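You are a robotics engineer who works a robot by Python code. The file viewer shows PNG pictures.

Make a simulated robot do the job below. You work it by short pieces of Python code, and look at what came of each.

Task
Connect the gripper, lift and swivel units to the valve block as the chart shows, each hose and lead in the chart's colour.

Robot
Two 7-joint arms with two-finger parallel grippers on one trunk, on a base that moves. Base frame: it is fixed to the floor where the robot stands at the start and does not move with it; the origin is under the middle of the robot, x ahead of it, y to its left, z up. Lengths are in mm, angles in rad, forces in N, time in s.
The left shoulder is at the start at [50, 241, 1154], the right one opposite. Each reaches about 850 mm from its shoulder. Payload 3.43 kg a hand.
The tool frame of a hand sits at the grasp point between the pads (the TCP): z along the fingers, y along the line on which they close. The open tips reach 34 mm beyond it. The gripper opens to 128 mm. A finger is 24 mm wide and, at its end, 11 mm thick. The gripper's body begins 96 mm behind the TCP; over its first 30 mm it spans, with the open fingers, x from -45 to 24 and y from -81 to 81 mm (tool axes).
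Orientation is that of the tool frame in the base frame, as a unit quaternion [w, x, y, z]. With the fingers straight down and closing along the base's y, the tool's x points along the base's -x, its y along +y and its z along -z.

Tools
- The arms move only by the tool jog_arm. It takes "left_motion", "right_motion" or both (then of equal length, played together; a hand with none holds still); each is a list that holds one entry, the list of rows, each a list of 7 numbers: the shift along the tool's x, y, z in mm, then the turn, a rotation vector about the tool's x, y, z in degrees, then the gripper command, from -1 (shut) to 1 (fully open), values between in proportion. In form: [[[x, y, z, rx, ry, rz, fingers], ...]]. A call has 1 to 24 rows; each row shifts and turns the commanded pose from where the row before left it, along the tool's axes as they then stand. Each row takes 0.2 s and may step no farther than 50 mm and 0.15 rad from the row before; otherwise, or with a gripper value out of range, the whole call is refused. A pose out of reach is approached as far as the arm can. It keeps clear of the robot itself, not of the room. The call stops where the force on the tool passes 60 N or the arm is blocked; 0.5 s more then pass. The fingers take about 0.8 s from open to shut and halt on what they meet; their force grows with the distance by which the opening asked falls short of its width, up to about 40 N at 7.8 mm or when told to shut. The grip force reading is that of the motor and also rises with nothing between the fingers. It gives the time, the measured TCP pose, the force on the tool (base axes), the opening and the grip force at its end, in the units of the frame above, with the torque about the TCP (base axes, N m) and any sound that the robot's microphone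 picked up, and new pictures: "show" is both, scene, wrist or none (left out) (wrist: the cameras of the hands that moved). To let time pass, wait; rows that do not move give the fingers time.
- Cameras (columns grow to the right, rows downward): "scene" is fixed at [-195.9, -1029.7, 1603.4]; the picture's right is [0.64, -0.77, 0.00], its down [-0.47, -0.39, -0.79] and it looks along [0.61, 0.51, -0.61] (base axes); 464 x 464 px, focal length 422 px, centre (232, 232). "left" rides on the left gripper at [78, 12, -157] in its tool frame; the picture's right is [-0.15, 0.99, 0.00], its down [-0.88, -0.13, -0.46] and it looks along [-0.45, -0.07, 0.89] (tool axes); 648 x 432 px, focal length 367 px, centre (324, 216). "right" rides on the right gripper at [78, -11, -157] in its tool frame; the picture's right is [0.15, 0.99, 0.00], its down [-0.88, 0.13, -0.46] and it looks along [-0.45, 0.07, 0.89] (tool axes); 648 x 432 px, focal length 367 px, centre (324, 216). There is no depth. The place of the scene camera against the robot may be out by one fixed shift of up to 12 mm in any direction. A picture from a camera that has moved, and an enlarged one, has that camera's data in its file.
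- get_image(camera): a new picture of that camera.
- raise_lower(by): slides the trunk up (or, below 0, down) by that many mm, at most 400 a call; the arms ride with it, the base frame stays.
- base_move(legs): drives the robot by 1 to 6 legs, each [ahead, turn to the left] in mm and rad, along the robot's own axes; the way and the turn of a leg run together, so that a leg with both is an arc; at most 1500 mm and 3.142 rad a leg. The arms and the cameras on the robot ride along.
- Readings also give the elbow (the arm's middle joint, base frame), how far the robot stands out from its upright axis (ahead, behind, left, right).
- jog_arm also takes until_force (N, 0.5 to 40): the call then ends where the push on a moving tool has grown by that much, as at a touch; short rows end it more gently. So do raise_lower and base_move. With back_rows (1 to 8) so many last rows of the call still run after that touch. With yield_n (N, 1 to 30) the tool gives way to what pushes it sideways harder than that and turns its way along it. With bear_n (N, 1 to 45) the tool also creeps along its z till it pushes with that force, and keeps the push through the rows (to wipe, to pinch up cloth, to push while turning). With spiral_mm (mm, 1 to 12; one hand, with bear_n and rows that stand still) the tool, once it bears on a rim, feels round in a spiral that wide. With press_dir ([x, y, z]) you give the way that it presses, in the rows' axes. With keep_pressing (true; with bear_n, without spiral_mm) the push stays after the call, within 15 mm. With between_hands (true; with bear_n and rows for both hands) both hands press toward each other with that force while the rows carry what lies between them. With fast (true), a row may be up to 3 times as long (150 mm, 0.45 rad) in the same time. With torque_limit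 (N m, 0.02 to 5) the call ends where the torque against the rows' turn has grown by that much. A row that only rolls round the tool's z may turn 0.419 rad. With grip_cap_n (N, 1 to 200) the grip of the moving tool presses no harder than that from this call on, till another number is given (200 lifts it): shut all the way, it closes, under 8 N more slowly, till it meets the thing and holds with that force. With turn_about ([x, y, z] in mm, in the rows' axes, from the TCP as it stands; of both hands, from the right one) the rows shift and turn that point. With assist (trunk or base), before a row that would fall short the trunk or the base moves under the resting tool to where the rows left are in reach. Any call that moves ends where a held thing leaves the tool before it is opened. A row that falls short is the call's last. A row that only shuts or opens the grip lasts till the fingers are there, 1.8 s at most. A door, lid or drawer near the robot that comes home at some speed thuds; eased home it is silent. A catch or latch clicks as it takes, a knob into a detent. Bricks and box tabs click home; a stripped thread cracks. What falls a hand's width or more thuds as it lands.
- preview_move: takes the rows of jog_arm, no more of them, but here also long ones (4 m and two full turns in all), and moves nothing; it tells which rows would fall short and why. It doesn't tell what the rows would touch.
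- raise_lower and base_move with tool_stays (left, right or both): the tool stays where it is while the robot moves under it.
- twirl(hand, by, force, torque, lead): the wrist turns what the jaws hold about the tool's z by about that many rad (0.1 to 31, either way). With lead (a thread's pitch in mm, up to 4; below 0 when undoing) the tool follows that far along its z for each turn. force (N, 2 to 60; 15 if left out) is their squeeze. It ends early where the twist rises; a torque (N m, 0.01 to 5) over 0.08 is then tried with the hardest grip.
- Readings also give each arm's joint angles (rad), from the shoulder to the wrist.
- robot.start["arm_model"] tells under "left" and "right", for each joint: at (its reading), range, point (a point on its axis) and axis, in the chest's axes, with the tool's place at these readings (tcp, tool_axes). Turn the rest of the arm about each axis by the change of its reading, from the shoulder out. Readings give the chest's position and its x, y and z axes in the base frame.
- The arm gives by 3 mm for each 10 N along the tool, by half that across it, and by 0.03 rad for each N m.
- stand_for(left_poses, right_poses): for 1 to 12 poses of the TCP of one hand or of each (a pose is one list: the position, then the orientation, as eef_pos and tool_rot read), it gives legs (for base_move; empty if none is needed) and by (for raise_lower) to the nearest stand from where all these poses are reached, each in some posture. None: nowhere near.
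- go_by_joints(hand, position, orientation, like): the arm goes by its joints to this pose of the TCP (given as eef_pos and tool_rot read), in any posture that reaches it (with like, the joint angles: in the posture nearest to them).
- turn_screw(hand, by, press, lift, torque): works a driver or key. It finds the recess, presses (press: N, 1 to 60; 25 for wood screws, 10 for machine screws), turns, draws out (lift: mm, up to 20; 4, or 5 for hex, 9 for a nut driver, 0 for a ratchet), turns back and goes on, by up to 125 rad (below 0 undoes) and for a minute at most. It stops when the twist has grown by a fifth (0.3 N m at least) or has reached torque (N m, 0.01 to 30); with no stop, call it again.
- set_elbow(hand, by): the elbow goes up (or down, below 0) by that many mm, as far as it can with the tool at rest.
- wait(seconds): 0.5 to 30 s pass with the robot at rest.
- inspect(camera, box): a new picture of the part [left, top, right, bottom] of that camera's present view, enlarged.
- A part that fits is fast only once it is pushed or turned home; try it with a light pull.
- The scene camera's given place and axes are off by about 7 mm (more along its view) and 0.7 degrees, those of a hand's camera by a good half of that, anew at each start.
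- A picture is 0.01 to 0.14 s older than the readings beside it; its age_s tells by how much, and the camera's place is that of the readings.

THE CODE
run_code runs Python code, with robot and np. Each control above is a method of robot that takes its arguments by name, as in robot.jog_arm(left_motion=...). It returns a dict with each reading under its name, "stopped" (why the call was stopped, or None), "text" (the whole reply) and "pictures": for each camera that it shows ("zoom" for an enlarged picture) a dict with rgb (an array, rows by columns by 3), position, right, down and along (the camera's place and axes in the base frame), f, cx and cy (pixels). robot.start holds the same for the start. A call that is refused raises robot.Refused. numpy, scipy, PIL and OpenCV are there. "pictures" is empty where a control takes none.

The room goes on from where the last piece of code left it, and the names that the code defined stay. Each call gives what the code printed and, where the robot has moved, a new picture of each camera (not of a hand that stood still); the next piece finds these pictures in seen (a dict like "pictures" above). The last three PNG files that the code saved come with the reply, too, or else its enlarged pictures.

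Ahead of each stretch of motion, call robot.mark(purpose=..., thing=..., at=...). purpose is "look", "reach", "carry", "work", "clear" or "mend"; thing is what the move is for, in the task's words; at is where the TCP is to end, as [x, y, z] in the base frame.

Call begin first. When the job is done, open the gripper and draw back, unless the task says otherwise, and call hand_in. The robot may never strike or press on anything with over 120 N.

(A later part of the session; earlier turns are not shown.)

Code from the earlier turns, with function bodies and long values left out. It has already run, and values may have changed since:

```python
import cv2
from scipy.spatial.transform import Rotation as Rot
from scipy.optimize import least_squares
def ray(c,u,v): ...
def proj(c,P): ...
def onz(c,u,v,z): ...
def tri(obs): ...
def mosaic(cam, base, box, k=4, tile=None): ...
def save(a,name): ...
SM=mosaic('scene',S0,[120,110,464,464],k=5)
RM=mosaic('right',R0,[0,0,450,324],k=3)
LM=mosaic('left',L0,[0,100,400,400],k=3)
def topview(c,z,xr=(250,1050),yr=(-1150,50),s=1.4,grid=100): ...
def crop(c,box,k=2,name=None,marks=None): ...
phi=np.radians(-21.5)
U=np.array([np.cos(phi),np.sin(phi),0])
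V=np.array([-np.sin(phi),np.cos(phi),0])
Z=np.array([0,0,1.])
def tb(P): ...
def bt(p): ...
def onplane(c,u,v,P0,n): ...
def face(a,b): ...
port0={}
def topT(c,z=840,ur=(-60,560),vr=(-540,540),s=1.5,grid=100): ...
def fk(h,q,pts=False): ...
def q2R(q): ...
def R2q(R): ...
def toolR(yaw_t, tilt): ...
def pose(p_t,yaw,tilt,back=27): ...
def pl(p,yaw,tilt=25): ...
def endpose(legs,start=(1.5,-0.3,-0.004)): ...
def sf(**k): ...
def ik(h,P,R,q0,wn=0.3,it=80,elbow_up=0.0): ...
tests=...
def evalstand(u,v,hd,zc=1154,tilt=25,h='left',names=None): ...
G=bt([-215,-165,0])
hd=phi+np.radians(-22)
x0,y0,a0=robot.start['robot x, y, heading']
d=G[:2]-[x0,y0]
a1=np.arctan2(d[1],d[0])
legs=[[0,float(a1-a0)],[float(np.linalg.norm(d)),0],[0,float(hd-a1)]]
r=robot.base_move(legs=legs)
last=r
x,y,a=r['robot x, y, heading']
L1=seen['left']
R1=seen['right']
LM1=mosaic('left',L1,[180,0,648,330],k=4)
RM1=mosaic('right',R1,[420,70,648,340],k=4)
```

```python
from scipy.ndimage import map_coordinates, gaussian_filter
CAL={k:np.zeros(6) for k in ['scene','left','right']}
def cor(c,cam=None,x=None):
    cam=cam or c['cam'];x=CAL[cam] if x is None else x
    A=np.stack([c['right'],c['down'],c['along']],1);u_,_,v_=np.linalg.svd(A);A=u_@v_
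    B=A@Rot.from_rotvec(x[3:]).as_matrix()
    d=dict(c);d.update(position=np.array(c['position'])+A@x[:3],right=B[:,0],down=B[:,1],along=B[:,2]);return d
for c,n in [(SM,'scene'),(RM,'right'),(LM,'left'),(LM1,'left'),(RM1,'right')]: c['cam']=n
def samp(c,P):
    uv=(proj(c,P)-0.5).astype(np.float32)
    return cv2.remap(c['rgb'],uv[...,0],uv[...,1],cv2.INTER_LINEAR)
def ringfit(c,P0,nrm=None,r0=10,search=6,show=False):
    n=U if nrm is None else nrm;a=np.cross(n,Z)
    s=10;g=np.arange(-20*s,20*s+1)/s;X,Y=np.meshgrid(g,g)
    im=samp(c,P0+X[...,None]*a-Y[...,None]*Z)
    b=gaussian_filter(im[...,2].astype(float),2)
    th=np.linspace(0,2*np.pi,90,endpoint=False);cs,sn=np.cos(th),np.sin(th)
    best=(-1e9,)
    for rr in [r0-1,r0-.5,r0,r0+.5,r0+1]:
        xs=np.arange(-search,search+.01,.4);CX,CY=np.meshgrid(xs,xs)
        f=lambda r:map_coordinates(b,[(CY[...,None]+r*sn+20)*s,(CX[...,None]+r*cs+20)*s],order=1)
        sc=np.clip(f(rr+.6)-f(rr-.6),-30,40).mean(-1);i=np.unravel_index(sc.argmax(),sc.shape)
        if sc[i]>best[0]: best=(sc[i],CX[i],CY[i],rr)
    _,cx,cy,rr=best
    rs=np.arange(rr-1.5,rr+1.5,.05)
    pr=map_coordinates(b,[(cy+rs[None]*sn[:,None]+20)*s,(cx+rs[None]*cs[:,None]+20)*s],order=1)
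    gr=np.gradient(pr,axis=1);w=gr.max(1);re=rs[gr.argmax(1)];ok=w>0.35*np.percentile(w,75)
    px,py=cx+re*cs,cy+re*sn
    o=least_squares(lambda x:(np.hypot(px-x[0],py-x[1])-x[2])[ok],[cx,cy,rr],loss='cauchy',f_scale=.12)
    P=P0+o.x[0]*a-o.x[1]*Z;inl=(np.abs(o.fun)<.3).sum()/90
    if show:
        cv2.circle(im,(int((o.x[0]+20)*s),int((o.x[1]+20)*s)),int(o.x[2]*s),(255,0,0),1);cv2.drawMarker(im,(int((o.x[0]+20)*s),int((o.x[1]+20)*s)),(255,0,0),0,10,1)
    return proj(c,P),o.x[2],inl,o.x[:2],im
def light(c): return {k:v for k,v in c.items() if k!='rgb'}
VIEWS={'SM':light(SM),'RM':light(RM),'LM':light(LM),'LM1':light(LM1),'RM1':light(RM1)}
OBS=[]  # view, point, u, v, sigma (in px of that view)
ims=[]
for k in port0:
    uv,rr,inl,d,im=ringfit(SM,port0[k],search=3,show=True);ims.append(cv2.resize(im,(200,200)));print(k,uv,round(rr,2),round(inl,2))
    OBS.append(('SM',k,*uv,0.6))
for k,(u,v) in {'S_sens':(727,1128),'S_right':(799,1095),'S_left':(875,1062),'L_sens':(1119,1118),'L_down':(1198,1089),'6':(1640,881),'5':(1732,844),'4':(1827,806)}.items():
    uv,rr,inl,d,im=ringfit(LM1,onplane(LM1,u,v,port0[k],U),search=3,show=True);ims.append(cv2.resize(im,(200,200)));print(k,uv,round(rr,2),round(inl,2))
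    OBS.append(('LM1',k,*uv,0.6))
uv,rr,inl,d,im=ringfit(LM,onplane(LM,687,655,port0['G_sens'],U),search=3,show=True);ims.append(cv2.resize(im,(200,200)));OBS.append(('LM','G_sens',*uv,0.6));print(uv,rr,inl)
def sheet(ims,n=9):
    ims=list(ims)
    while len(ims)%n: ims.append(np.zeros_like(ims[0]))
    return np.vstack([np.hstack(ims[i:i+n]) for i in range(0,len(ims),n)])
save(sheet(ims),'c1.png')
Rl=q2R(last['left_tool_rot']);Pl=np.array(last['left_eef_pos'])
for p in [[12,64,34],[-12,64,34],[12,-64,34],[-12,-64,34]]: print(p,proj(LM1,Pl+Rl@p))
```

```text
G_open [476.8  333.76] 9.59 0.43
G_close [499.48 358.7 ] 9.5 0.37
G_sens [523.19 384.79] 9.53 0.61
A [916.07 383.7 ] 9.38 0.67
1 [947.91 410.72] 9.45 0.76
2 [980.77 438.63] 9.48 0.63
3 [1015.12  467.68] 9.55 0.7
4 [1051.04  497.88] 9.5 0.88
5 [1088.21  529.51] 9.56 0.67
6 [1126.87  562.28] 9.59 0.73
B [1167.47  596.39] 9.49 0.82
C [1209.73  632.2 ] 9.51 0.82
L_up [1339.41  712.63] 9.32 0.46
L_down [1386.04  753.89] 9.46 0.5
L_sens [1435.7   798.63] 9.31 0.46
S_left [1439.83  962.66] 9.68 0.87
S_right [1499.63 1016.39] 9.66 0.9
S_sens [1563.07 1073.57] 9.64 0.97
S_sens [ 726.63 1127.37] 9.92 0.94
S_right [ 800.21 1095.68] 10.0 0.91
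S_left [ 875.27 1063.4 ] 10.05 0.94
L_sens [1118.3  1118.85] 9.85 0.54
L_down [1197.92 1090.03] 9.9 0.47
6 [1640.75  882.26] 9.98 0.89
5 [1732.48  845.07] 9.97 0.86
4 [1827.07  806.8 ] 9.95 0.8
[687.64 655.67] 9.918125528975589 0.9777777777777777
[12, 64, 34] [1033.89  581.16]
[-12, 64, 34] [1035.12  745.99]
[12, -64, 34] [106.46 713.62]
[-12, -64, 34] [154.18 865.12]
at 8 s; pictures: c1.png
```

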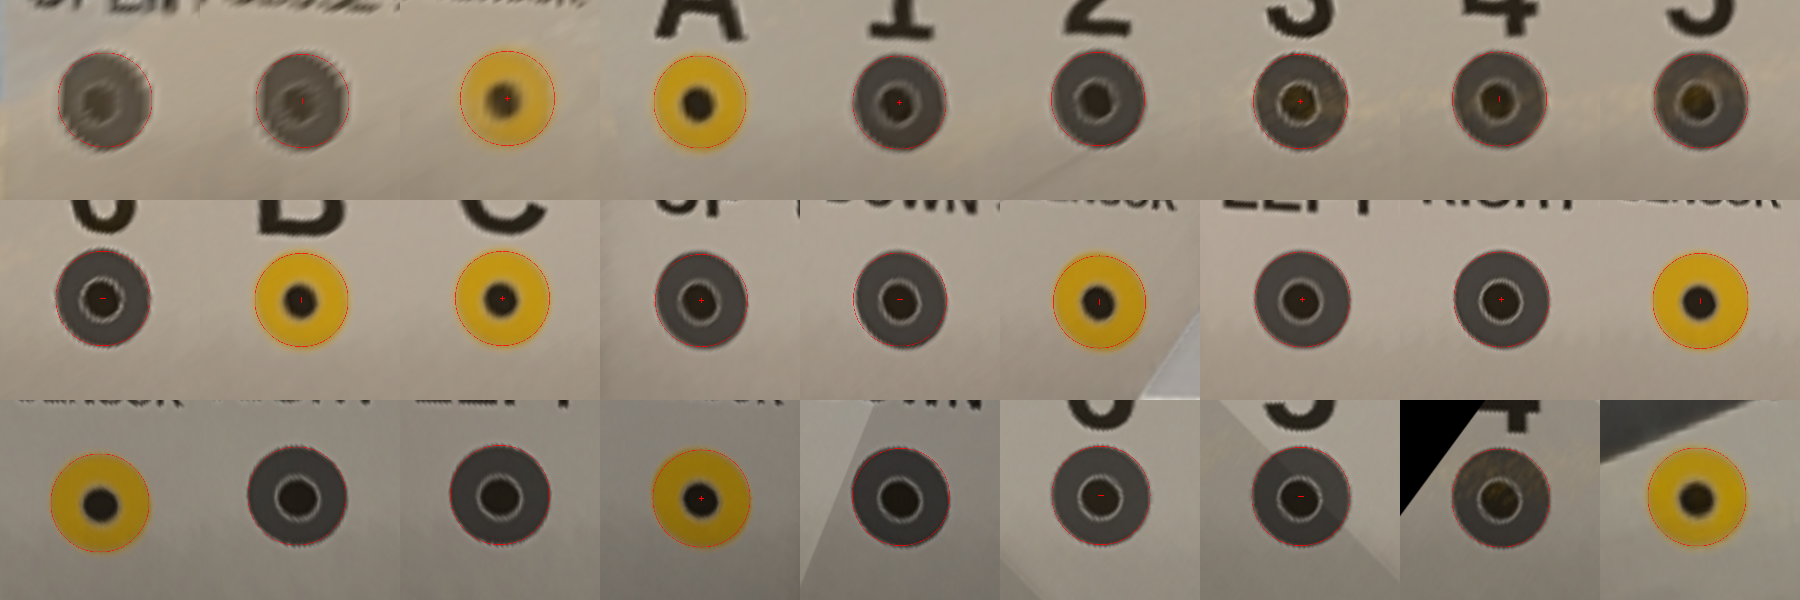

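```python
UNITS={'G':['G_open','G_close','G_sens'],'V':['A','1','2','3','4','5','6','B','C'],'L':['L_up','L_down','L_sens'],'S':['S_left','S_right','S_sens']}
UOF={p:(k,i-(len(v)-1)/2) for k,v in UNITS.items() for i,p in enumerate(v)}
free={'k1a':[('SM',410.5,770.5),('RM',914,537.5),('LM',249,247)],'k1b':[('SM',501.5,761.5),('RM',843,603),('LM',230,317)],
'b2a':[('SM',1088,1158),('RM',15,439),('LM1',671,670),('RM1',656,682)],'b2b':[('SM',1196,1148),('LM1',687,780),('RM1',602,787)],
'b3a':[('SM',1009,1494),('LM1',268,537),('RM1',363,443)],'b3b':[('SM',1112,1443),('LM1',335,642),('RM1',359,565)],
'k2a':[('SM',1032,706),('LM',109,654),('LM1',1418,710)],'k2b':[('SM',1100,758),('LM',27,647)],
'k3a':[('SM',489,503),('LM',607,530)],'k3b':[('SM',564,496),('LM',578,581)],'b1b':[('SM',844,601),('LM1',1724,472)]}
for k,o in free.items():
    for v,a,b in o: OBS.append((v,k,a,b,2.0))
OBS+= [('SM','screw',1274,1574,1.),('LM1','screw',232,757,1.),('SM','screw2',1696,1304,1.),('LM1','screw2',530,1140,1.),('SM','led6',1209.5,429,1.),('LM1','led6',1798,1066,1.)]
PLUGPTS=set(free)
# tool-frame observations: view, tool pose, point, u, v, sigma
TOBS=[('LM1',Pl,Rl,[11,64,34],1040,597,5),('LM1',Pl,Rl,[-11,64,34],1039,748,5),('LM1',Pl,Rl,[11,-64,34],119,729,5),('LM1',Pl,Rl,[-11,-64,34],161,872,5)]
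Rr=q2R(last['right_tool_rot']);Pr=np.array(last['right_eef_pos'])
TOBS+=[('RM1',Pr,Rr,[11,64,34],55,430,5),('RM1',Pr,Rr,[-11,64,34],11,572,5)]
EXTRA=[] # functions of the model giving residuals
PORT={};NRM={}
def ba(verbose=True):
    global MODEL
    pts=sorted({o[1] for o in OBS}-set(UOF));views=list(VIEWS)
    x0=[*CAL['scene'],*CAL['left'],*CAL['right']]
    for k,v in UNITS.items(): x0+=[*tb(np.mean([port0[p] for p in v],0))[:2],0]
    x0+=[872,36,36,840]
    for p in pts: x0+=list(tri([(cor(VIEWS[o[0]]),o[2],o[3]) for o in OBS if o[1]==p]*1)[0]) if sum(o[1]==p for o in OBS)>1 else list(onz(cor(VIEWS[[o for o in OBS if o[1]==p][0][0]]),*[o for o in OBS if o[1]==p][0][2:4],840))
    nv=len(x0);x0+=[0]*(6*len(views))
    def unpack(x):
        cal={'scene':x[0:6],'left':x[6:12],'right':x[12:18]};P={};N={}
        for j,(k,v) in enumerate(UNITS.items()):
            u,w,a=x[18+3*j:21+3*j];n=U*np.cos(a)+V*np.sin(a);t=np.cross(Z,n);c=bt([u,w,0]);c[2]=x[30]
            for p in v: P[p]=c-t*UOF[p][1]*(x[31] if k=='V' else x[32]);N[p]=n
        for j,p in enumerate(pts): P[p]=x[34+3*j:37+3*j]
        return cal,P,N
    def res(x,det=False):
        cal,P,N=unpack(x);out=[];D=[]
        C={v:cor(VIEWS[v],x=cal[VIEWS[v]['cam']]+x[nv+6*i:nv+6*i+6]) for i,v in enumerate(views)}
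        for v,p,a,b,s in OBS:
            e=proj(C[v],P[p])-[a,b];out+=list(e/s);D.append((v,p,e))
        for v,P0,R0,p,a,b,s in TOBS:
            e=proj(cor(VIEWS[v],x=cal[VIEWS[v]['cam']]),P0+R0@p)-[a,b];out+=list(e/s);D.append((v,p,e))
        out+=list(x[0:3]/12)+list(x[3:6]/.012)+list(x[6:9]/3)+list(x[9:12]/.006)+list(x[12:15]/3)+list(x[15:18]/.006)
        for i,v in enumerate(views):
            y=x[nv+6*i:nv+6*i+6];k=.01 if VIEWS[v]['cam']=='scene' else 1
            out+=list(y[:3]/(.35*k))+list(y[3:]/(.0012*k))
        out+=[(P[p][2]-x[33])/.7 for p in pts if p in PLUGPTS]+[(x[31]-x[32])/.5]+[x[20+3*j]/.1 for j in range(4)]
        for f in EXTRA: out+=list(np.atleast_1d(f(P,N,x)))
        return D if det else np.array(out)
    o=least_squares(res,np.array(x0,float),loss='soft_l1',x_scale='jac');x=o.x
    cal,P,N=unpack(x);CAL.update({k:v.copy() for k,v in cal.items()});PORT.update(P);NRM.update(N)
    sd=np.sqrt(np.diag(np.linalg.pinv(o.jac.T@o.jac)));MODEL=x
    print('cost',round(o.cost,1),'n',len(o.fun))
    for i,k in enumerate(cal): print(k,cal[k][:3],np.degrees(cal[k][3:]),'+-',sd[6*i:6*i+3],np.degrees(sd[6*i+3:6*i+6]))
    for j,k in enumerate(UNITS): print(k,x[18+3*j:20+3*j],np.degrees(x[20+3*j]).round(2),'+-',sd[18+3*j:20+3*j],np.degrees(sd[20+3*j]).round(2))
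    print('port z, pitch V, pitch unit, plug z',x[30:34],sd[30:34])
    if verbose:
        for v,p,e in res(x,True):
            if np.abs(e).max()>2.5: print('  ',v,p,e)
ba()
```

```text
cost 10.3 n 202
scene [-3.23  5.02 12.26] [-0.08 -0.39 -0.75] +- [2.43 3.65 2.45] [0.16 0.15 0.16]
left [-2.16 -2.1  -0.8 ] [-0.26  0.3   0.06] +- [0.71 0.87 1.04] [0.21 0.16 0.12]
right [ 0.64  2.73 -2.5 ] [0.17 0.39 0.4 ] +- [1.1  1.17 1.81] [0.25 0.17 0.13]
G [241.58 350.29] -1.66 +- [2.32 1.71] 0.51
V [461.57  53.49] -1.97 +- [2.8  2.01] 0.15
L [ 467.37 -210.83] -4.55 +- [2.75 1.64] 0.38
S [ 380.79 -364.37] -1.64 +- [2.34 1.55] 0.29
port z, pitch V, pitch unit, plug z [875.42  36.07  36.15 842.15] [1.51 0.13 0.16 1.73]
   LM1 [-11, -64, 34] [-0.73 -4.89]
   RM1 [11, 64, 34] [-1.08  3.41]
at 8 s; pictures: none, as the robot has not moved
```

```python
TILT=25
H='left'
SMc=cor(SM);save(topT(SMc,z=842),'top0.png')
def yawof(d): return float(np.degrees(np.arctan2(d@V,d@U)))
def fl(a): return [float(x) for x in a]
tip=onz(SMc,1173,795,842);rear=onz(SMc,1100,820,842);d=(tip-rear)/np.linalg.norm(tip-rear)
print(tb(tip),yawof(d))
Rg=toolR(yawof(d),TILT);ft=tip-d*22+Z*0
Ph=ft-Rg[:,2]*(34+100)
def chest(r): return np.array(r['chest position']),np.array(r['chest axes']).T
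c,Rb=chest(last);print(Rb, np.linalg.norm(c+Rb@fk(H,last['left_joint angles'])[0]-last['left_eef_pos']),np.linalg.norm(c+Rb.T@fk(H,last['left_joint angles'])[0]-last['left_eef_pos']))
q,e,el,sv,mg=ik(H,Rb.T@(Ph-c),Rb.T@Rg,[1.5,0.7,-1.6,1.6,1.1,-1.3,1.2],wn=0.02);print(q,e,tb(c+Rb@el))
q0=np.array(last['left_joint angles'])
for s in np.linspace(0,1,9):
    p,Rt=fk(H,q0+(q-q0)*s);print(tb(c+Rb@p),Rb@Rt[:,2])
```

```text
[ 379.56 -158.24    9.  ] -3.536728533301364
[[ 0.73  0.69 -0.  ]
 [-0.69  0.73 -0.  ]
 [ 0.    0.    1.  ]] 0.5163528966299448 419.23152804373234
[ 1.65  0.82 -1.57  2.1   1.21 -1.6   1.59] 4.492815173526877e-13 [208.83 153.14 337.2 ]
[  60.89 -294.21  413.8 ] [-0. -0. -1.]
[  -5.   -342.4   415.27] [-0.49 -0.08 -0.87]
[ -40.29 -384.04  465.88] [-0.84 -0.19 -0.51]
[ -10.35 -422.04  529.76] [-0.91 -0.41 -0.08]
[  86.04 -449.35  556.1 ] [-0.68 -0.7   0.2 ]
[ 212.86 -448.13  508.16] [-0.27 -0.95  0.17]
[ 314.27 -399.12  388.08] [ 0.13 -0.98 -0.16]
[ 345.74 -295.76  240.65] [ 0.36 -0.71 -0.61]
[ 301.09 -153.4   130.47] [ 0.38 -0.18 -0.91]
at 8 s; pictures: top0.png
```

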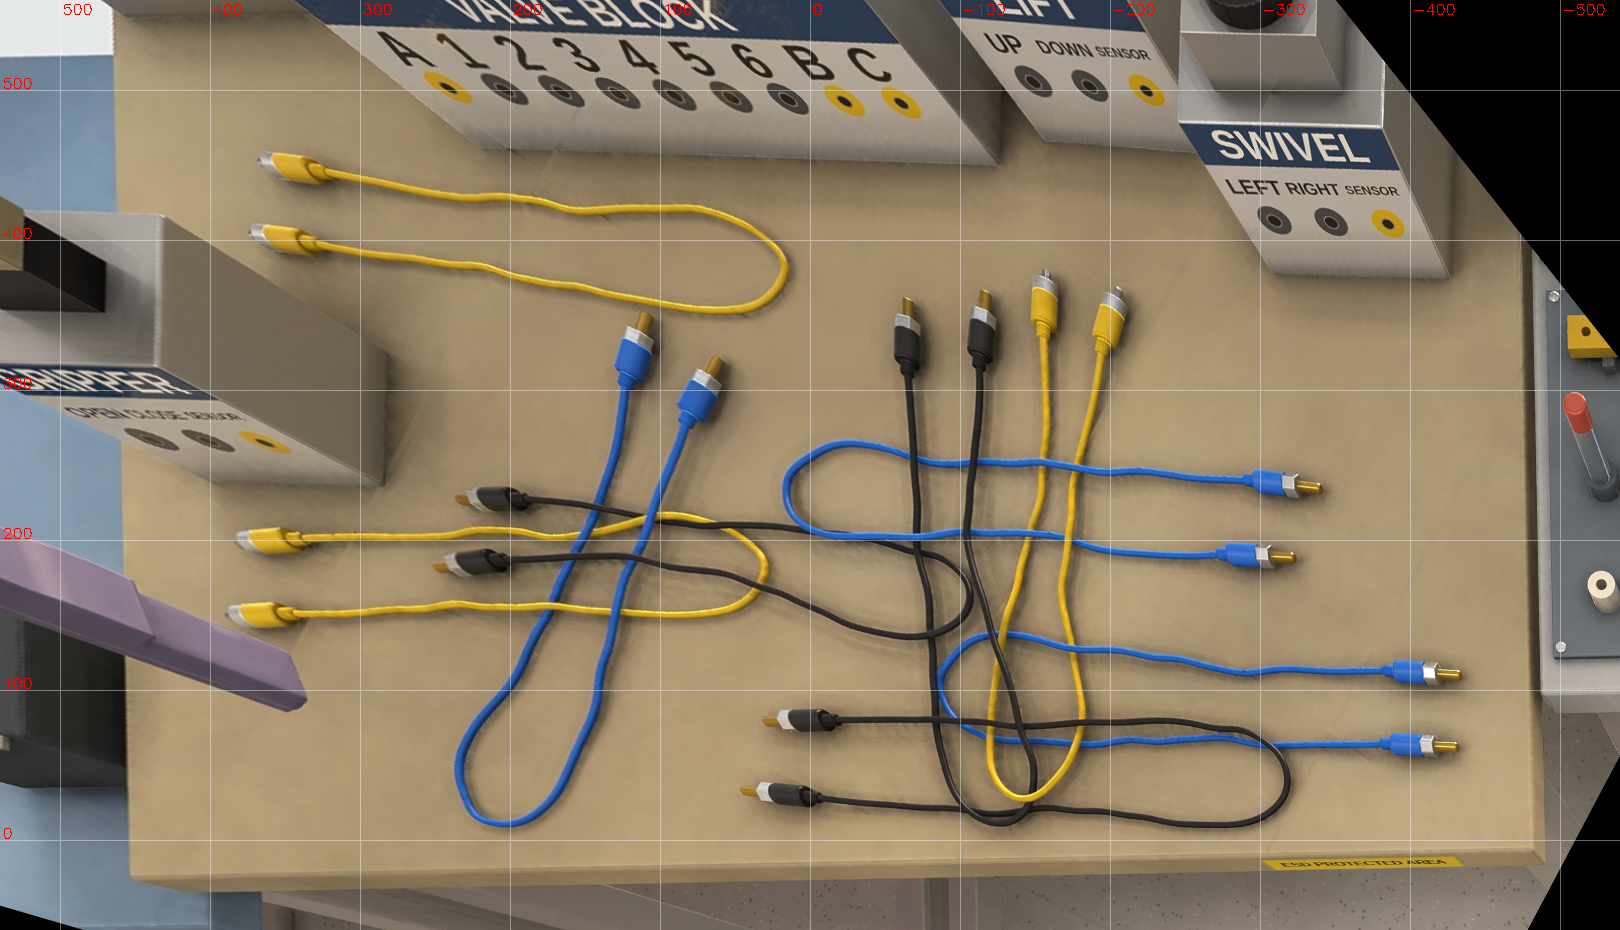

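```python
from scipy.spatial.transform import Slerp
from scipy.interpolate import PchipInterpolator
def cur(r=None,h=None):
    r=r or last;h=h or H
    return np.array(r[h+'_eef_pos'],float),q2R(r[h+'_tool_rot'])
def gcmd(mm): return float(np.clip(mm/64-1,-1,1))
def plan(way,g,start=None,step=40,astep=0.125,n=None,g0=None,gspan=(0,1),ease=True):
    # way: list of (P,R); a smooth path through them, as rows
    P0,R0=start or cur()
    Ps=np.array([P0]+[w[0] for w in way]);Rs=Rot.from_matrix([R0]+[w[1] for w in way])
    seg=[max(np.linalg.norm(Ps[i+1]-Ps[i])/step,(Rs[i].inv()*Rs[i+1]).magnitude()/astep,1e-3) for i in range(len(way))]
    t=np.r_[0,np.cumsum(seg)];T=t[-1]
    fP=PchipInterpolator(t,Ps) if len(way)>1 else (lambda s:Ps[0]+np.outer(s/T,Ps[1]-Ps[0]));fR=Slerp(t,Rs)
    n=n or int(np.ceil(T))+(2 if ease and T>1.5 else 0);n=max(n,1)
    while True:
        w=np.ones(n)
        if ease and n>=5: w[0]=w[-1]=.35;w[1]=w[-2]=.75
        elif ease and n>=3: w[0]=w[-1]=.6
        s=np.minimum(np.cumsum(w)/w.sum()*T,T);PP=fP(s);RR=fR(s).as_matrix()
        rows=[];p,R=P0,R0;ok=True
        for i in range(n):
            dp=R.T@(PP[i]-p);dr=Rot.from_matrix(R.T@RR[i]).as_rotvec()
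            if np.linalg.norm(dp)>49.5 or np.linalg.norm(dr)>.148: ok=False
            gg=g if g0 is None else g0+(g-g0)*float(np.clip(((i+1)/n-gspan[0])/(gspan[1]-gspan[0]),0,1))
            rows.append(fl(dp)+fl(np.degrees(dr))+[float(gg)]);p,R=PP[i],RR[i]
        if ok: return rows
        n+=1
def report(r,h=None):
    h=h or H;P,R=cur(r,h)
    print('t',r['time'],'stop',r['stopped'],'| tip',tb(P+R[:,2]*34),'yaw %.1f tilt %.1f'%(yawof(np.cross(R[:,1],Z)),np.degrees(np.arccos(-R[2,2]))),'F(uvz)',np.array([np.array(r[h+'_force'])@a for a in (U,V,Z)]),'gap',r[h+'_finger_gap'],'grip',r[h+'_grasp_force'])
    print('   q',np.array(r[h+'_joint angles']),'elbow',tb(r[h+'_elbow']).round(),'base',r['robot x, y, heading'])
    known=('time','left_','right_','trunk','robot x','stands','chest')
    for l in r['text'].split('\n'):
        if not l.startswith(known): print('   >',l)
def jog(rows,h=None,quiet=False,**k):
    global last
    h=h or H
    for i in range(0,len(rows),24):
        last=robot.jog_arm(**{h+'_motion':[rows[i:i+24]]},**k)
        if last['stopped']: break
    if not quiet: report(last,h)
    return last
rows=plan([(Ph,Rg)],gcmd(60),g0=1,gspan=(.3,1))
print(len(rows));print(robot.preview_move(left_motion=[rows])['text'])
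```

```text
12
every row is in reach
at 8 s; pictures: scene
```

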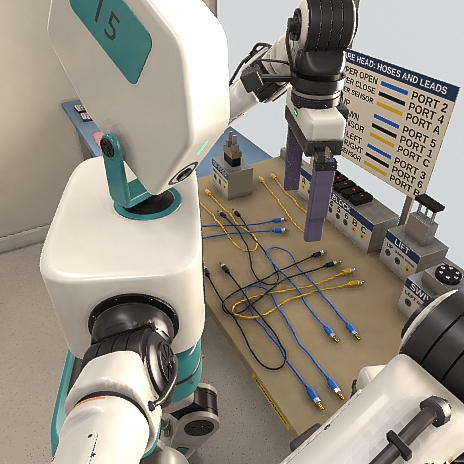

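```python
robot.mark(purpose='reach',thing='yellow lead for LIFT SENSOR - PORT C, first plug',at=fl(ft-Rg[:,2]*34))
rows=plan([(Ph,Rg)],gcmd(44),g0=1,gspan=(.3,1))
r=jog(rows,show='wrist')
P,R=cur();print('err',R.T@(Ph-P),np.degrees(Rot.from_matrix(R.T@Rg).as_rotvec()))
def shot(box,k=4,cam=None,name=None):
    cam=cam or H
    base=robot.get_image(camera=cam)['pictures'][cam]
    m=mosaic(cam,base,box,k=k);m['cam']=cam
    if cam!='scene': m['tool']=cur(h=cam);m['gap']=last[cam+'_finger_gap']
    if name: save(m['rgb'],name)
    return m
M2=shot([60,60,560,330],k=3,name='c1.png')
```

```text
t 11.2 stop None | tip [ 314.4  -155.03   97.88] yaw -3.5 tilt 25.0 F(uvz) [0.19 0.07 0.7 ] gap 43.9 grip 0.1
   q [ 1.92  0.79 -1.89  2.1  -1.83  1.41 -1.49] elbow [202. 148. 392.] base [82.0, -530.0, -0.759]
   > left joints allow a turn about the tool's z of: [1.571, -4.538]
err [-1.61  0.82 -1.18] [-0.   -0.02  0.07]
at 11 s; pictures: scene, left, c1.png
```

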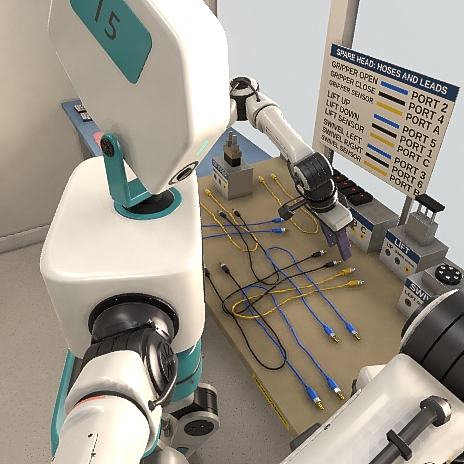

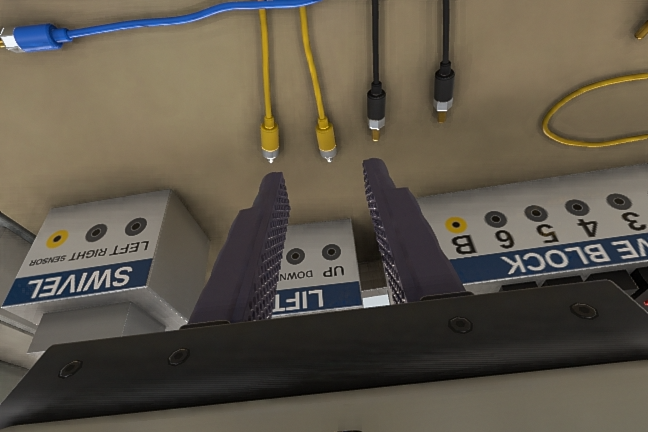

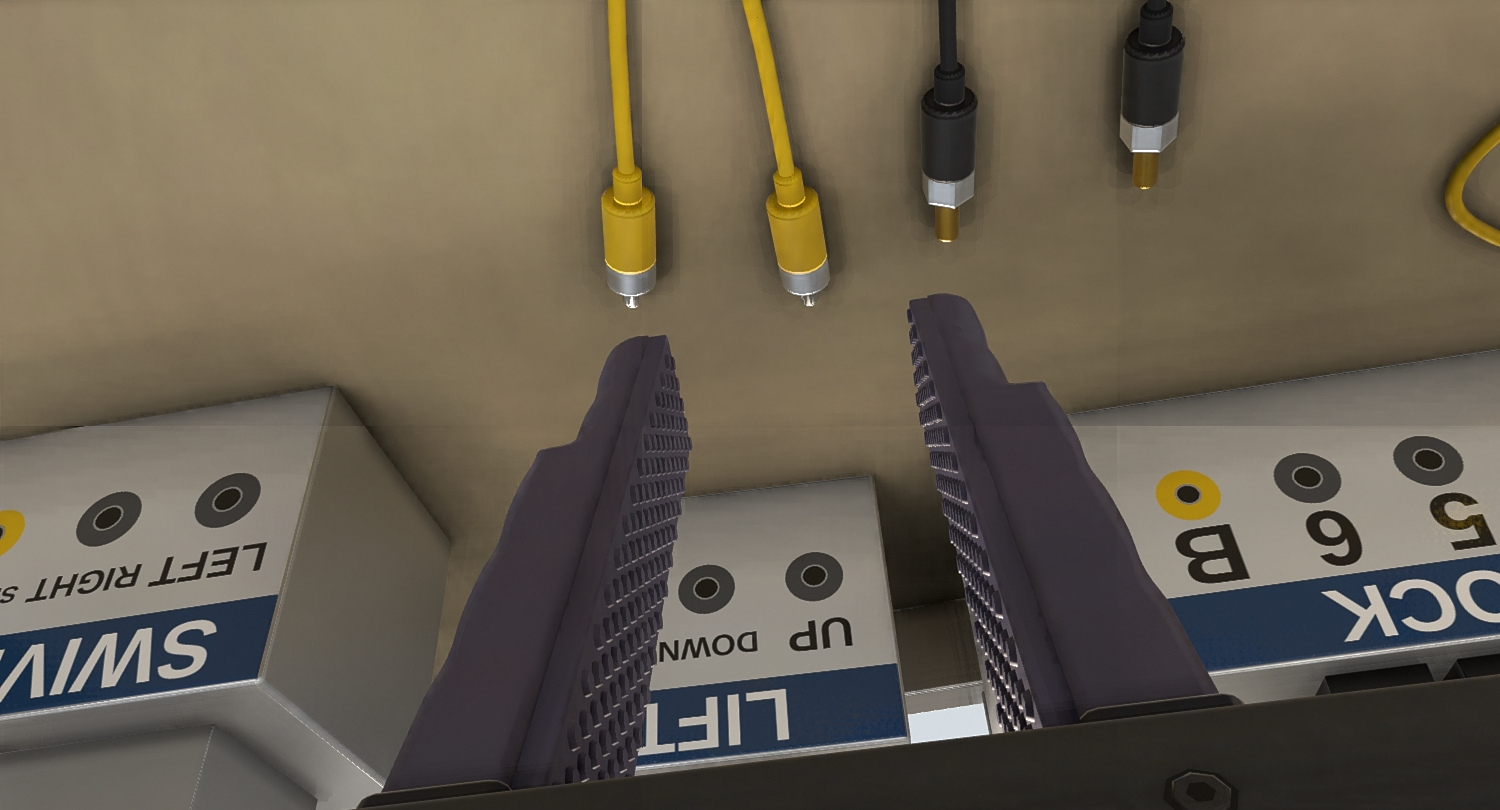

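```python
def zoomat(P,half=40,cam=None,k=None):
    # one enlarged picture round a point
    cam=cam or H
    base=robot.get_image(camera=cam)['pictures'][cam];base['cam']=cam
    u,v=proj(cor(base),P);fh,fw=base['rgb'].shape[:2];hw=half*fw/fh
    x0=int(np.clip(u-hw,0,fw-2*hw));y0=int(np.clip(v-half,0,fh-2*half))
    z=robot.inspect(camera=cam,box=[x0,y0,int(x0+2*hw),int(y0+2*half)])['pictures']['zoom'];z['cam']=cam
    if cam!='scene': z['tool']=cur(h=cam);z['gap']=last[cam+'_finger_gap']
    return z
def addports(name,names,k=4,box=None,mininl=.55,M=None,search=3):
    M=M or shot(box or [0,0,648,340],k=k);VIEWS[name]=light(M);c=cor(M);ims=[]
    OBS[:]=[o for o in OBS if not(o[0]==name and o[1] in UOF)]
    for p in names:
        u,v=proj(c,PORT[p])
        if not(0<u<M['rgb'].shape[1] and 0<v<M['rgb'].shape[0]): continue
        uv,rr,inl,d,im=ringfit(c,PORT[p],NRM[p],search=search,show=True)
        good=inl>mininl and abs(rr-9.9)<.5
        print(p,'shift',d,'r %.2f inl %.2f'%(rr,inl),'used' if good else '')
        ims.append(cv2.resize(im,(160,160)))
        if good: OBS.append((name,p,*uv,0.7))
    return M,ims
M2,ims=addports('M2',['S_sens','S_right','S_left','L_down','L_up','B','6','5','4','3'])
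ba()
save(sheet(ims,10),'c1.png')
z1=zoomat(tip-d*20+V*22,half=40);save(cv2.resize(z1['rgb'],None,fx=2,fy=2,interpolation=cv2.INTER_CUBIC),'c2.png')
```

```text
S_sens shift [1.45 0.54] r 9.62 inl 1.00 used
S_right shift [0.99 0.51] r 9.59 inl 1.00 used
S_left shift [0.73 0.48] r 9.64 inl 1.00 used
L_down shift [-0.19  0.28] r 9.54 inl 1.00 used
L_up shift [-0.21  0.29] r 9.58 inl 1.00 used
B shift [-0.71  0.27] r 9.55 inl 1.00 used
6 shift [-0.82  0.27] r 9.58 inl 1.00 used
5 shift [-0.73  0.26] r 9.58 inl 1.00 used
4 shift [-0.77  0.27] r 9.56 inl 1.00 used
3 shift [-0.79  0.26] r 9.56 inl 1.00 used
cost 11.9 n 228
scene [-3.74  6.83 13.89] [ 0.02 -0.4  -0.8 ] +- [2.25 2.76 1.53] [0.11 0.11 0.1 ]
left [-2.64 -2.05 -0.56] [-0.22  0.41  0.06] +- [0.48 0.6  0.99] [0.11 0.08 0.08]
right [ 0.39  2.93 -2.36] [0.22 0.48 0.38] +- [1.02 1.04 1.56] [0.18 0.13 0.12]
G [240.89 350.65] -1.67 +- [1.2 1. ] 0.49
V [460.79  54.28] -2.0 +- [1.16 0.9 ] 0.13
L [ 466.38 -209.95] -4.54 +- [1.15 0.74] 0.32
S [ 379.81 -363.44] -1.71 +- [1.06 0.72] 0.19
port z, pitch V, pitch unit, plug z [875.75  36.06  36.12 842.1 ] [1.   0.09 0.09 1.27]
   LM1 [-11, -64, 34] [-0.78 -4.3 ]
   RM1 [11, 64, 34] [-1.42  3.41]
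at 11 s; pictures: c1.png, c2.png
```

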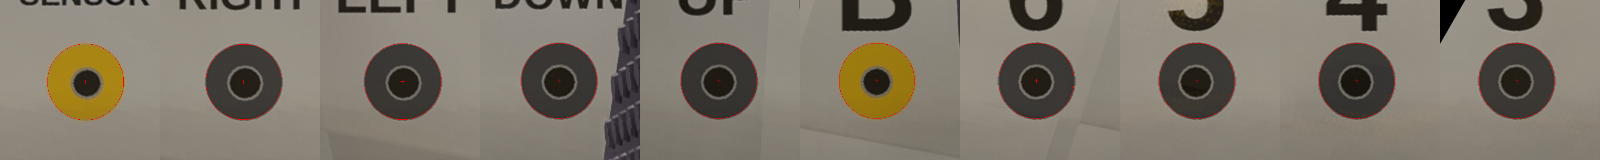

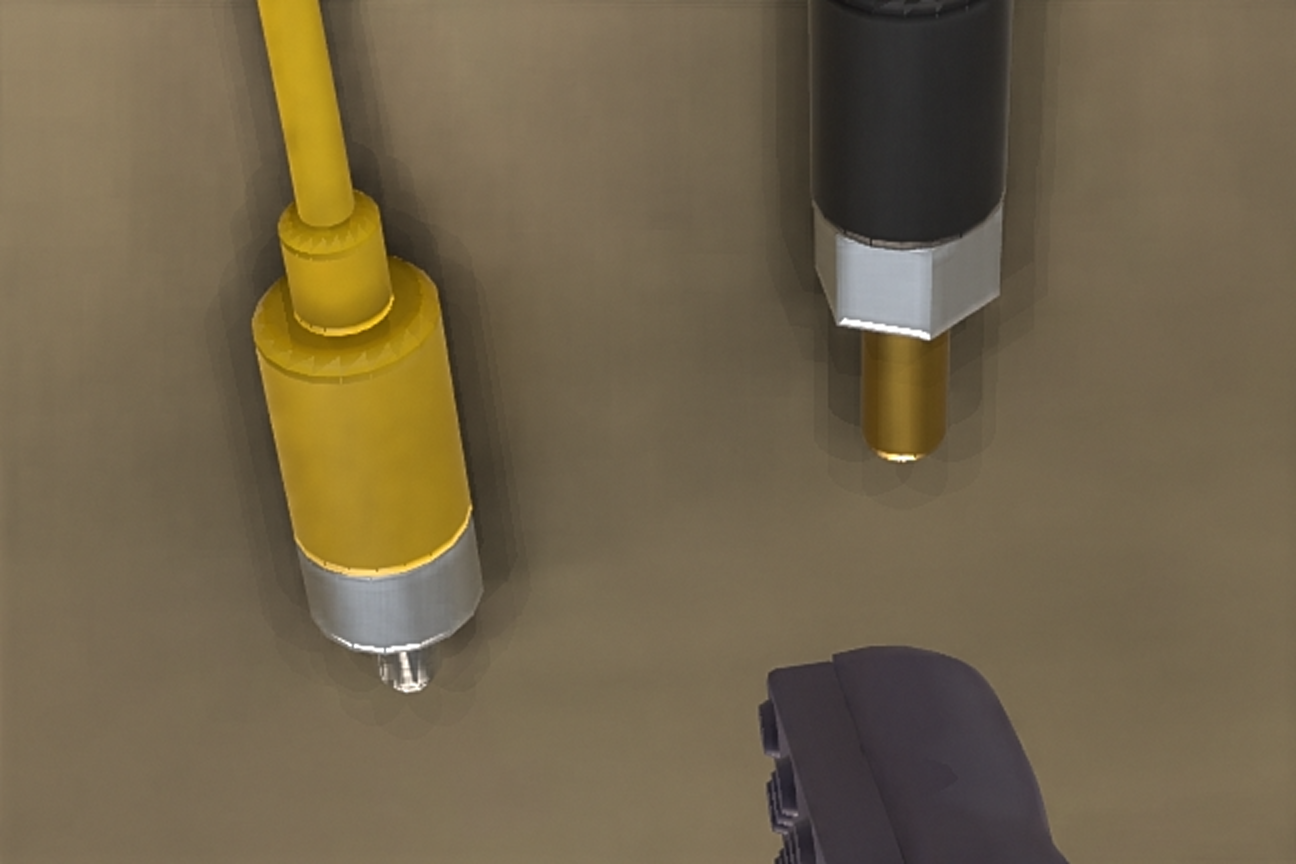

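```python
# plug model: s=0 at the collar's front face, s>0 toward the tip
SH={'Y':dict(r=7.,sb=-8.,sr=-30.,rp=2.,sp=8.,rr=4.,se=-38.),'H':dict(r=7.,sb=-8.,sr=-30.,rp=3.2,sp=15.,rr=4.,se=-38.)}
def contour(kind,P0,d,C,sh=None,parts='all'):
    sh=sh or SH[kind];w=np.asarray(C)-P0;e1=w-d*(w@d);dist=np.linalg.norm(e1);e1/=dist;e2=np.cross(d,e1)
    cot=-(w@d)/dist;A=[];T=[];L=[]
    def line(r,s0,s1,n,lab):
        th=np.arccos(r/dist)
        for sg in (1,-1):
            for s in np.linspace(s0,s1,n): A.append(P0+d*s+r*(np.cos(th)*e1+sg*np.sin(th)*e2));T.append(d);L.append(lab)
    def arc(r,s,a0,a1,n,lab):
        for th in np.radians(np.linspace(a0,a1,n)): A.append(P0+d*s+r*(np.cos(th)*e1+np.sin(th)*e2));T.append(-np.sin(th)*e1+np.cos(th)*e2);L.append(lab)
    if parts!='front':
        line(sh['r'],sh['sr']+2,sh['sb']-1,14,'side');line(sh['rr'],sh['se']+1,sh['se']+4,3,'relief')
    arc(sh['r'],sh['sb'],-55,55,15,'arc')
    arc(sh['r'],sh['sr'],-45,45,9,'rear')
    arc(sh['rr'],sh['se'],-50,50,5,'end')
    s0=max(1,(sh['r']-0)*max(cot,0)*.95+.3) if cot>0 else 1
    if kind=='Y':
        arc(sh['r'],0,-55,55,13,'front')
        if parts!='front': line(sh['r'],sh['sb']+1,-1,4,'side')
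        line(sh['rp'],min(s0,sh['sp']-1.5),sh['sp']-.7,3,'pin');arc(sh['rp']*.85,sh['sp'],-30,30,4,'tip')
    else:
        line(sh['rp'],min(s0,sh['sp']-4),sh['sp']-1.5,8,'pin');arc(sh['rp']*.85,sh['sp'],-40,40,7,'tip')
    return np.array(A),np.array(T),np.array(L)
def dirv(yaw,pitch=0):
    a=phi+np.radians(yaw);p=np.radians(pitch);return np.array([np.cos(a)*np.cos(p),np.sin(a)*np.cos(p),np.sin(p)])
def overlay(c,kind,P0,d,k=2,half=32,parts='all',sh=None,extra=None):
    A,T,L=contour(kind,P0,d,c['position'],sh,parts);uv=proj(c,A);m=proj(c,P0-d*12)
    sc=c['f']/((P0-c['position'])@c['along']);hw=half*sc;N=int(2*half*k*4)
    s=N/(2*hw);M=np.array([[s,0,N/2-s*m[0]+.5*(s-1)],[0,s,N/2-s*m[1]+.5*(s-1)]])
    im=cv2.warpAffine(c['rgb'],M,(N,N),flags=cv2.INTER_CUBIC)
    for u,v in (uv-m)*s+N/2: cv2.circle(im,(int((u-.5)*8),int((v-.5)*8)),10,(255,0,0),-1,cv2.LINE_AA,3)
    if extra is not None:
        for u,v in (proj(c,extra)-m)*s+N/2: cv2.drawMarker(im,(int(u),int(v)),(0,255,0),0,10,1)
    return im
cz=cor(z1);zp=MODEL[33]
Py=onz(cz,394/2,592/2,zp);Pyr=onz(cz,347/2,318/2,zp);dy=(Py-Pyr)/np.linalg.norm(Py-Pyr)
Pk=onz(cz,907/2,278/2,zp);dk=onz(cz,902/2,430/2,zp)-onz(cz,911/2,0,zp);dk/=np.linalg.norm(dk)
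print(tb(Py),np.linalg.norm(Py-Pyr),yawof(dy),tb(Pk),yawof(dk))
cm=cor(M2);SMc=cor(SM)
save(np.vstack([np.hstack([overlay(c,'Y',Py,dy,k=2.5) for c in (cm,SMc)]),np.hstack([overlay(c,'H',Pk,dk,k=2.5) for c in (cm,SMc)])]),'c1.png')
```

```text
[ 370.01 -156.49    9.1 ] 26.596139859365007 -3.0835404263580743 [ 349.68 -115.17    9.1 ] -5.516360173474645
at 11 s; pictures: c1.png
```

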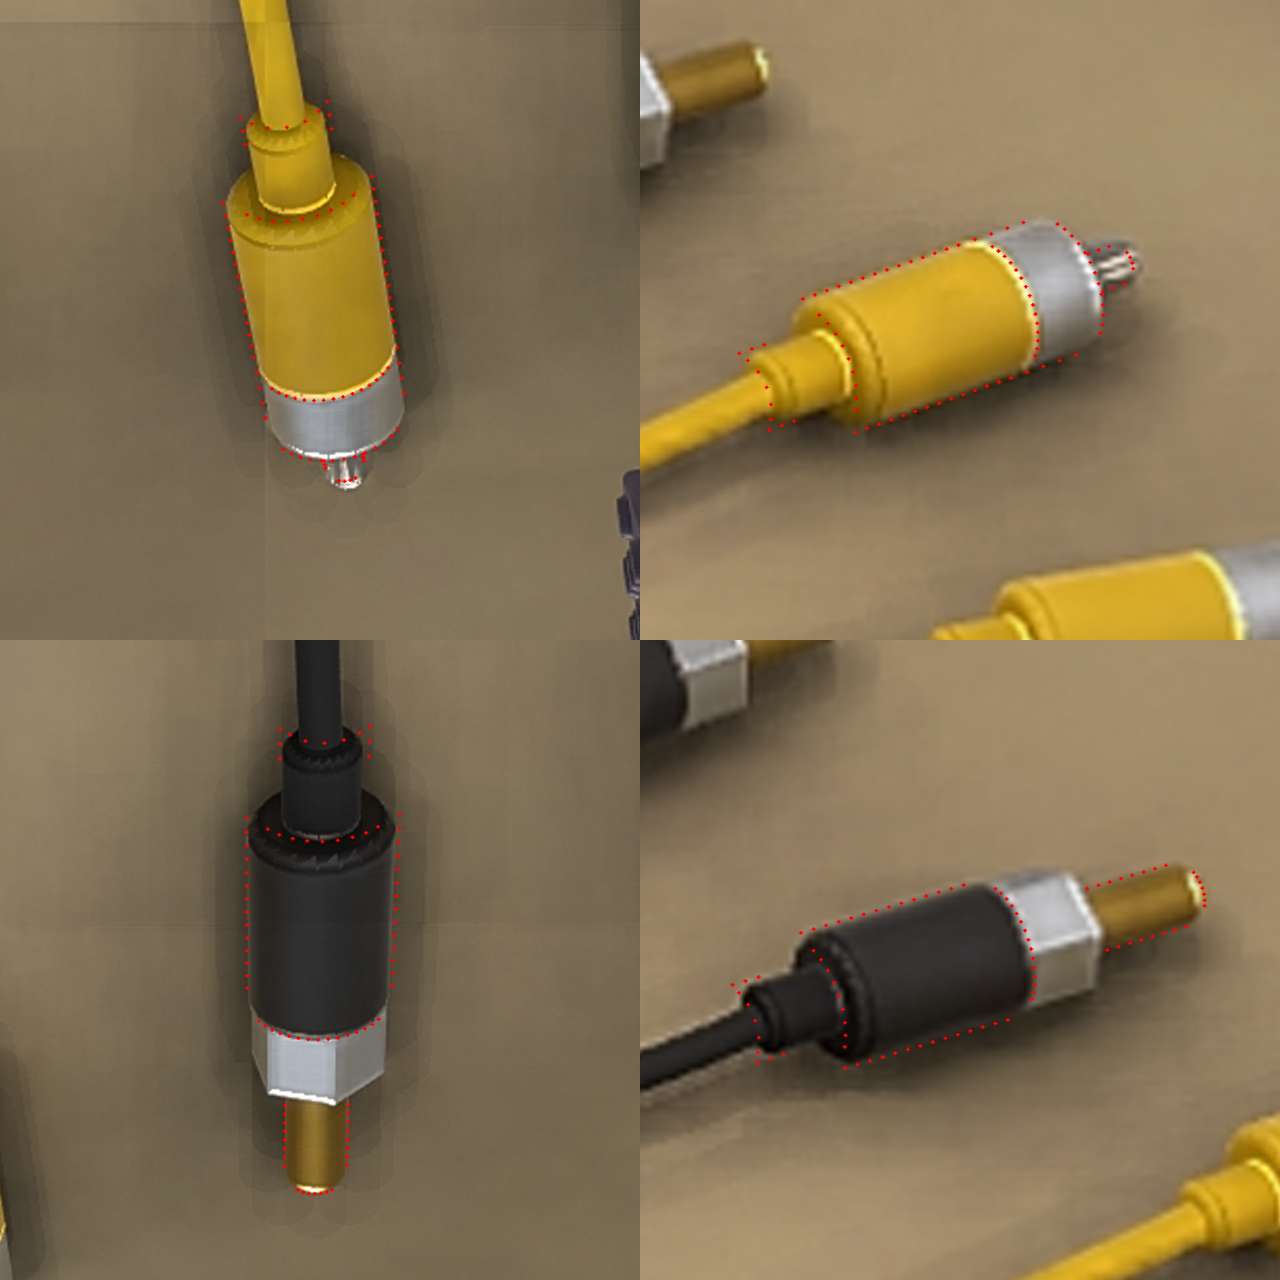

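```python
SH={'Y':dict(r=6.75,sb=-8.,sr=-26.8,rp=2.,sp=9.,rr=3.6,se=-35.),'H':dict(r=6.75,sb=-8.,sr=-26.8,rp=3.1,sp=15.,rr=3.6,se=-35.)}
WT=dict(side=1,relief=.4,arc=1,rear=.15,end=.1,front=.8,pin=.9,tip=.7)
def prep(c):
    if 'sm' not in c: c['sm']=cv2.GaussianBlur(c['rgb'].astype(np.float32),(0,0),1.0)
    return c['sm']
def smp(im,uv):
    uv=(uv-.5).astype(np.float32);sh=uv.shape[:-1];uv=uv.reshape(-1,2);n=len(uv);m=-n%256
    uv=np.vstack([uv,np.zeros((m,2),np.float32)]).reshape(-1,256,2)
    return cv2.remap(im,uv[...,0],uv[...,1],cv2.INTER_LINEAR).reshape(-1,3)[:n].reshape(*sh,3)
def cn(c,kind,P0,d,sh=None,parts='all'):
    A,T,L=contour(kind,P0,d,c['position'],sh,parts);uv=proj(c,A);t=proj(c,A+T*.1)-uv;t/=np.linalg.norm(t,axis=1)[:,None]
    return uv,np.stack([-t[:,1],t[:,0]],1),L
def edges(c,kind,P0,d,rng,sh=None,parts='all'):
    uv,n,L=cn(c,kind,P0,d,sh,parts);sc=c['f']/((P0-c['position'])@c['along'])
    ts=np.arange(-rng*sc-1,rng*sc+1.01,.25);pr=smp(prep(c),uv[:,None]+n[:,None]*ts[None,:,None])
    g=np.linalg.norm(pr[:,8:]-pr[:,:-8],axis=2);t2=ts[4:-4];g2=g*np.exp(-.5*(t2/(rng*sc))**2)
    i=g2.argmax(1);return uv+n*t2[i][:,None],np.clip(g[np.arange(len(i)),i]/20,0,1)*np.array([WT[l] for l in L]),sc
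def fitplug(cs,kind,f,x0,prior=None,parts='all',shape=None,rngs=(1.2,.8,.5,.4)):
    x=np.array(x0,float);ks=shape or [];n=len(x);x=np.r_[x,[SH[kind][k] for k in ks]]
    mk=lambda x:{**SH[kind],**dict(zip(ks,x[n:]))}
    for rng in rngs:
        E=[edges(c,kind,*f(x),rng,mk(x),parts) for c in cs]
        def res(x):
            out=[]
            for c,(q,w,sc) in zip(cs,E):
                uv,nn,L=cn(c,kind,*f(x),mk(x),parts);out+=list(((uv-q)*nn).sum(1)*w/sc/.12)
            return np.r_[out,prior(x) if prior else []]
        o=least_squares(res,x,loss='cauchy');x=o.x
    return x,float(np.mean(np.abs(o.fun)<1.5))
cm=cor(M2);ims=[]
for kind,P0,d0 in [('Y',Py,dy),('H',Pk,dk)]:
    f=lambda x:(np.array(x[:3]),dirv(x[3],x[4]))
    x,q=fitplug([cm,SMc],kind,f,[*P0,yawof(d0),0],shape=['r','sb','sr','rp','sp','rr','se'] if kind=='Y' else ['r','sr','rp','sp','rr','se'])
    print(kind,tb(x[:3]),x[3:],q)
    ims+=[overlay(c,kind,*f(x),k=2,sh={**SH[kind],**dict(zip(['r','sb','sr','rp','sp','rr','se'] if kind=='Y' else ['r','sr','rp','sp','rr','se'],x[5:]))}) for c in (cm,SMc)]
save(sheet(ims,2),'c1.png')
a=crop(M2,[1080,660,1240,880],4);b=crop(M2,[1400,600,1560,820],4);save(np.hstack([a,b]),'c2.png')
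```

```text
Y [ 369.93 -156.39    9.51] [ -2.87   0.92   6.75  -7.84 -27.28   1.97   8.59   3.57 -34.71] 0.9840425531914894
H [ 349.59 -115.33    9.99] [ -5.56   1.37   6.4  -27.8    2.76  13.5    3.56 -34.6 ] 0.9593023255813954
at 11 s; pictures: c1.png, c2.png
```

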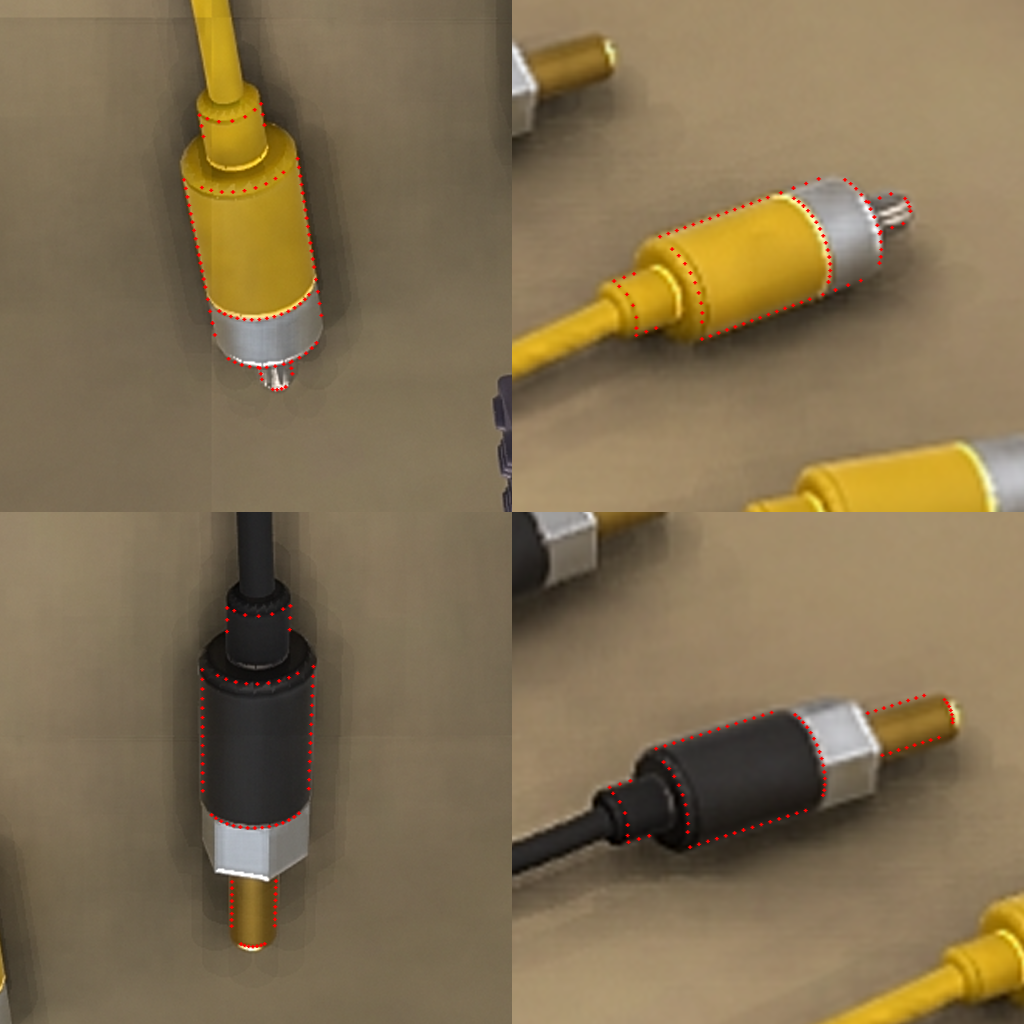

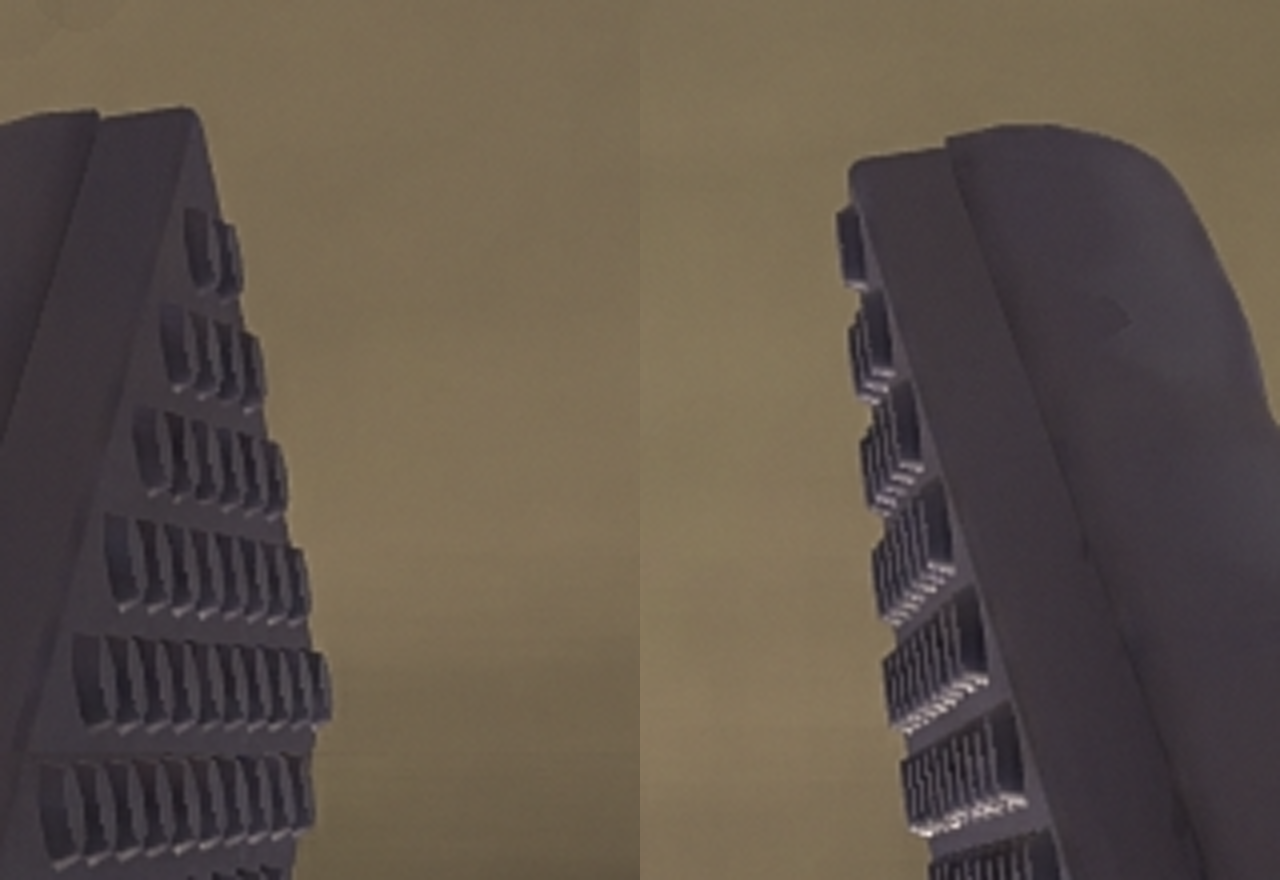

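```python
a=crop(LM1,[40,700,200,900],4);b=crop(LM1,[1000,570,1160,770],4);save(np.hstack([a,b]),'c2.png')
```

```text
at 11 s; pictures: c2.png
```

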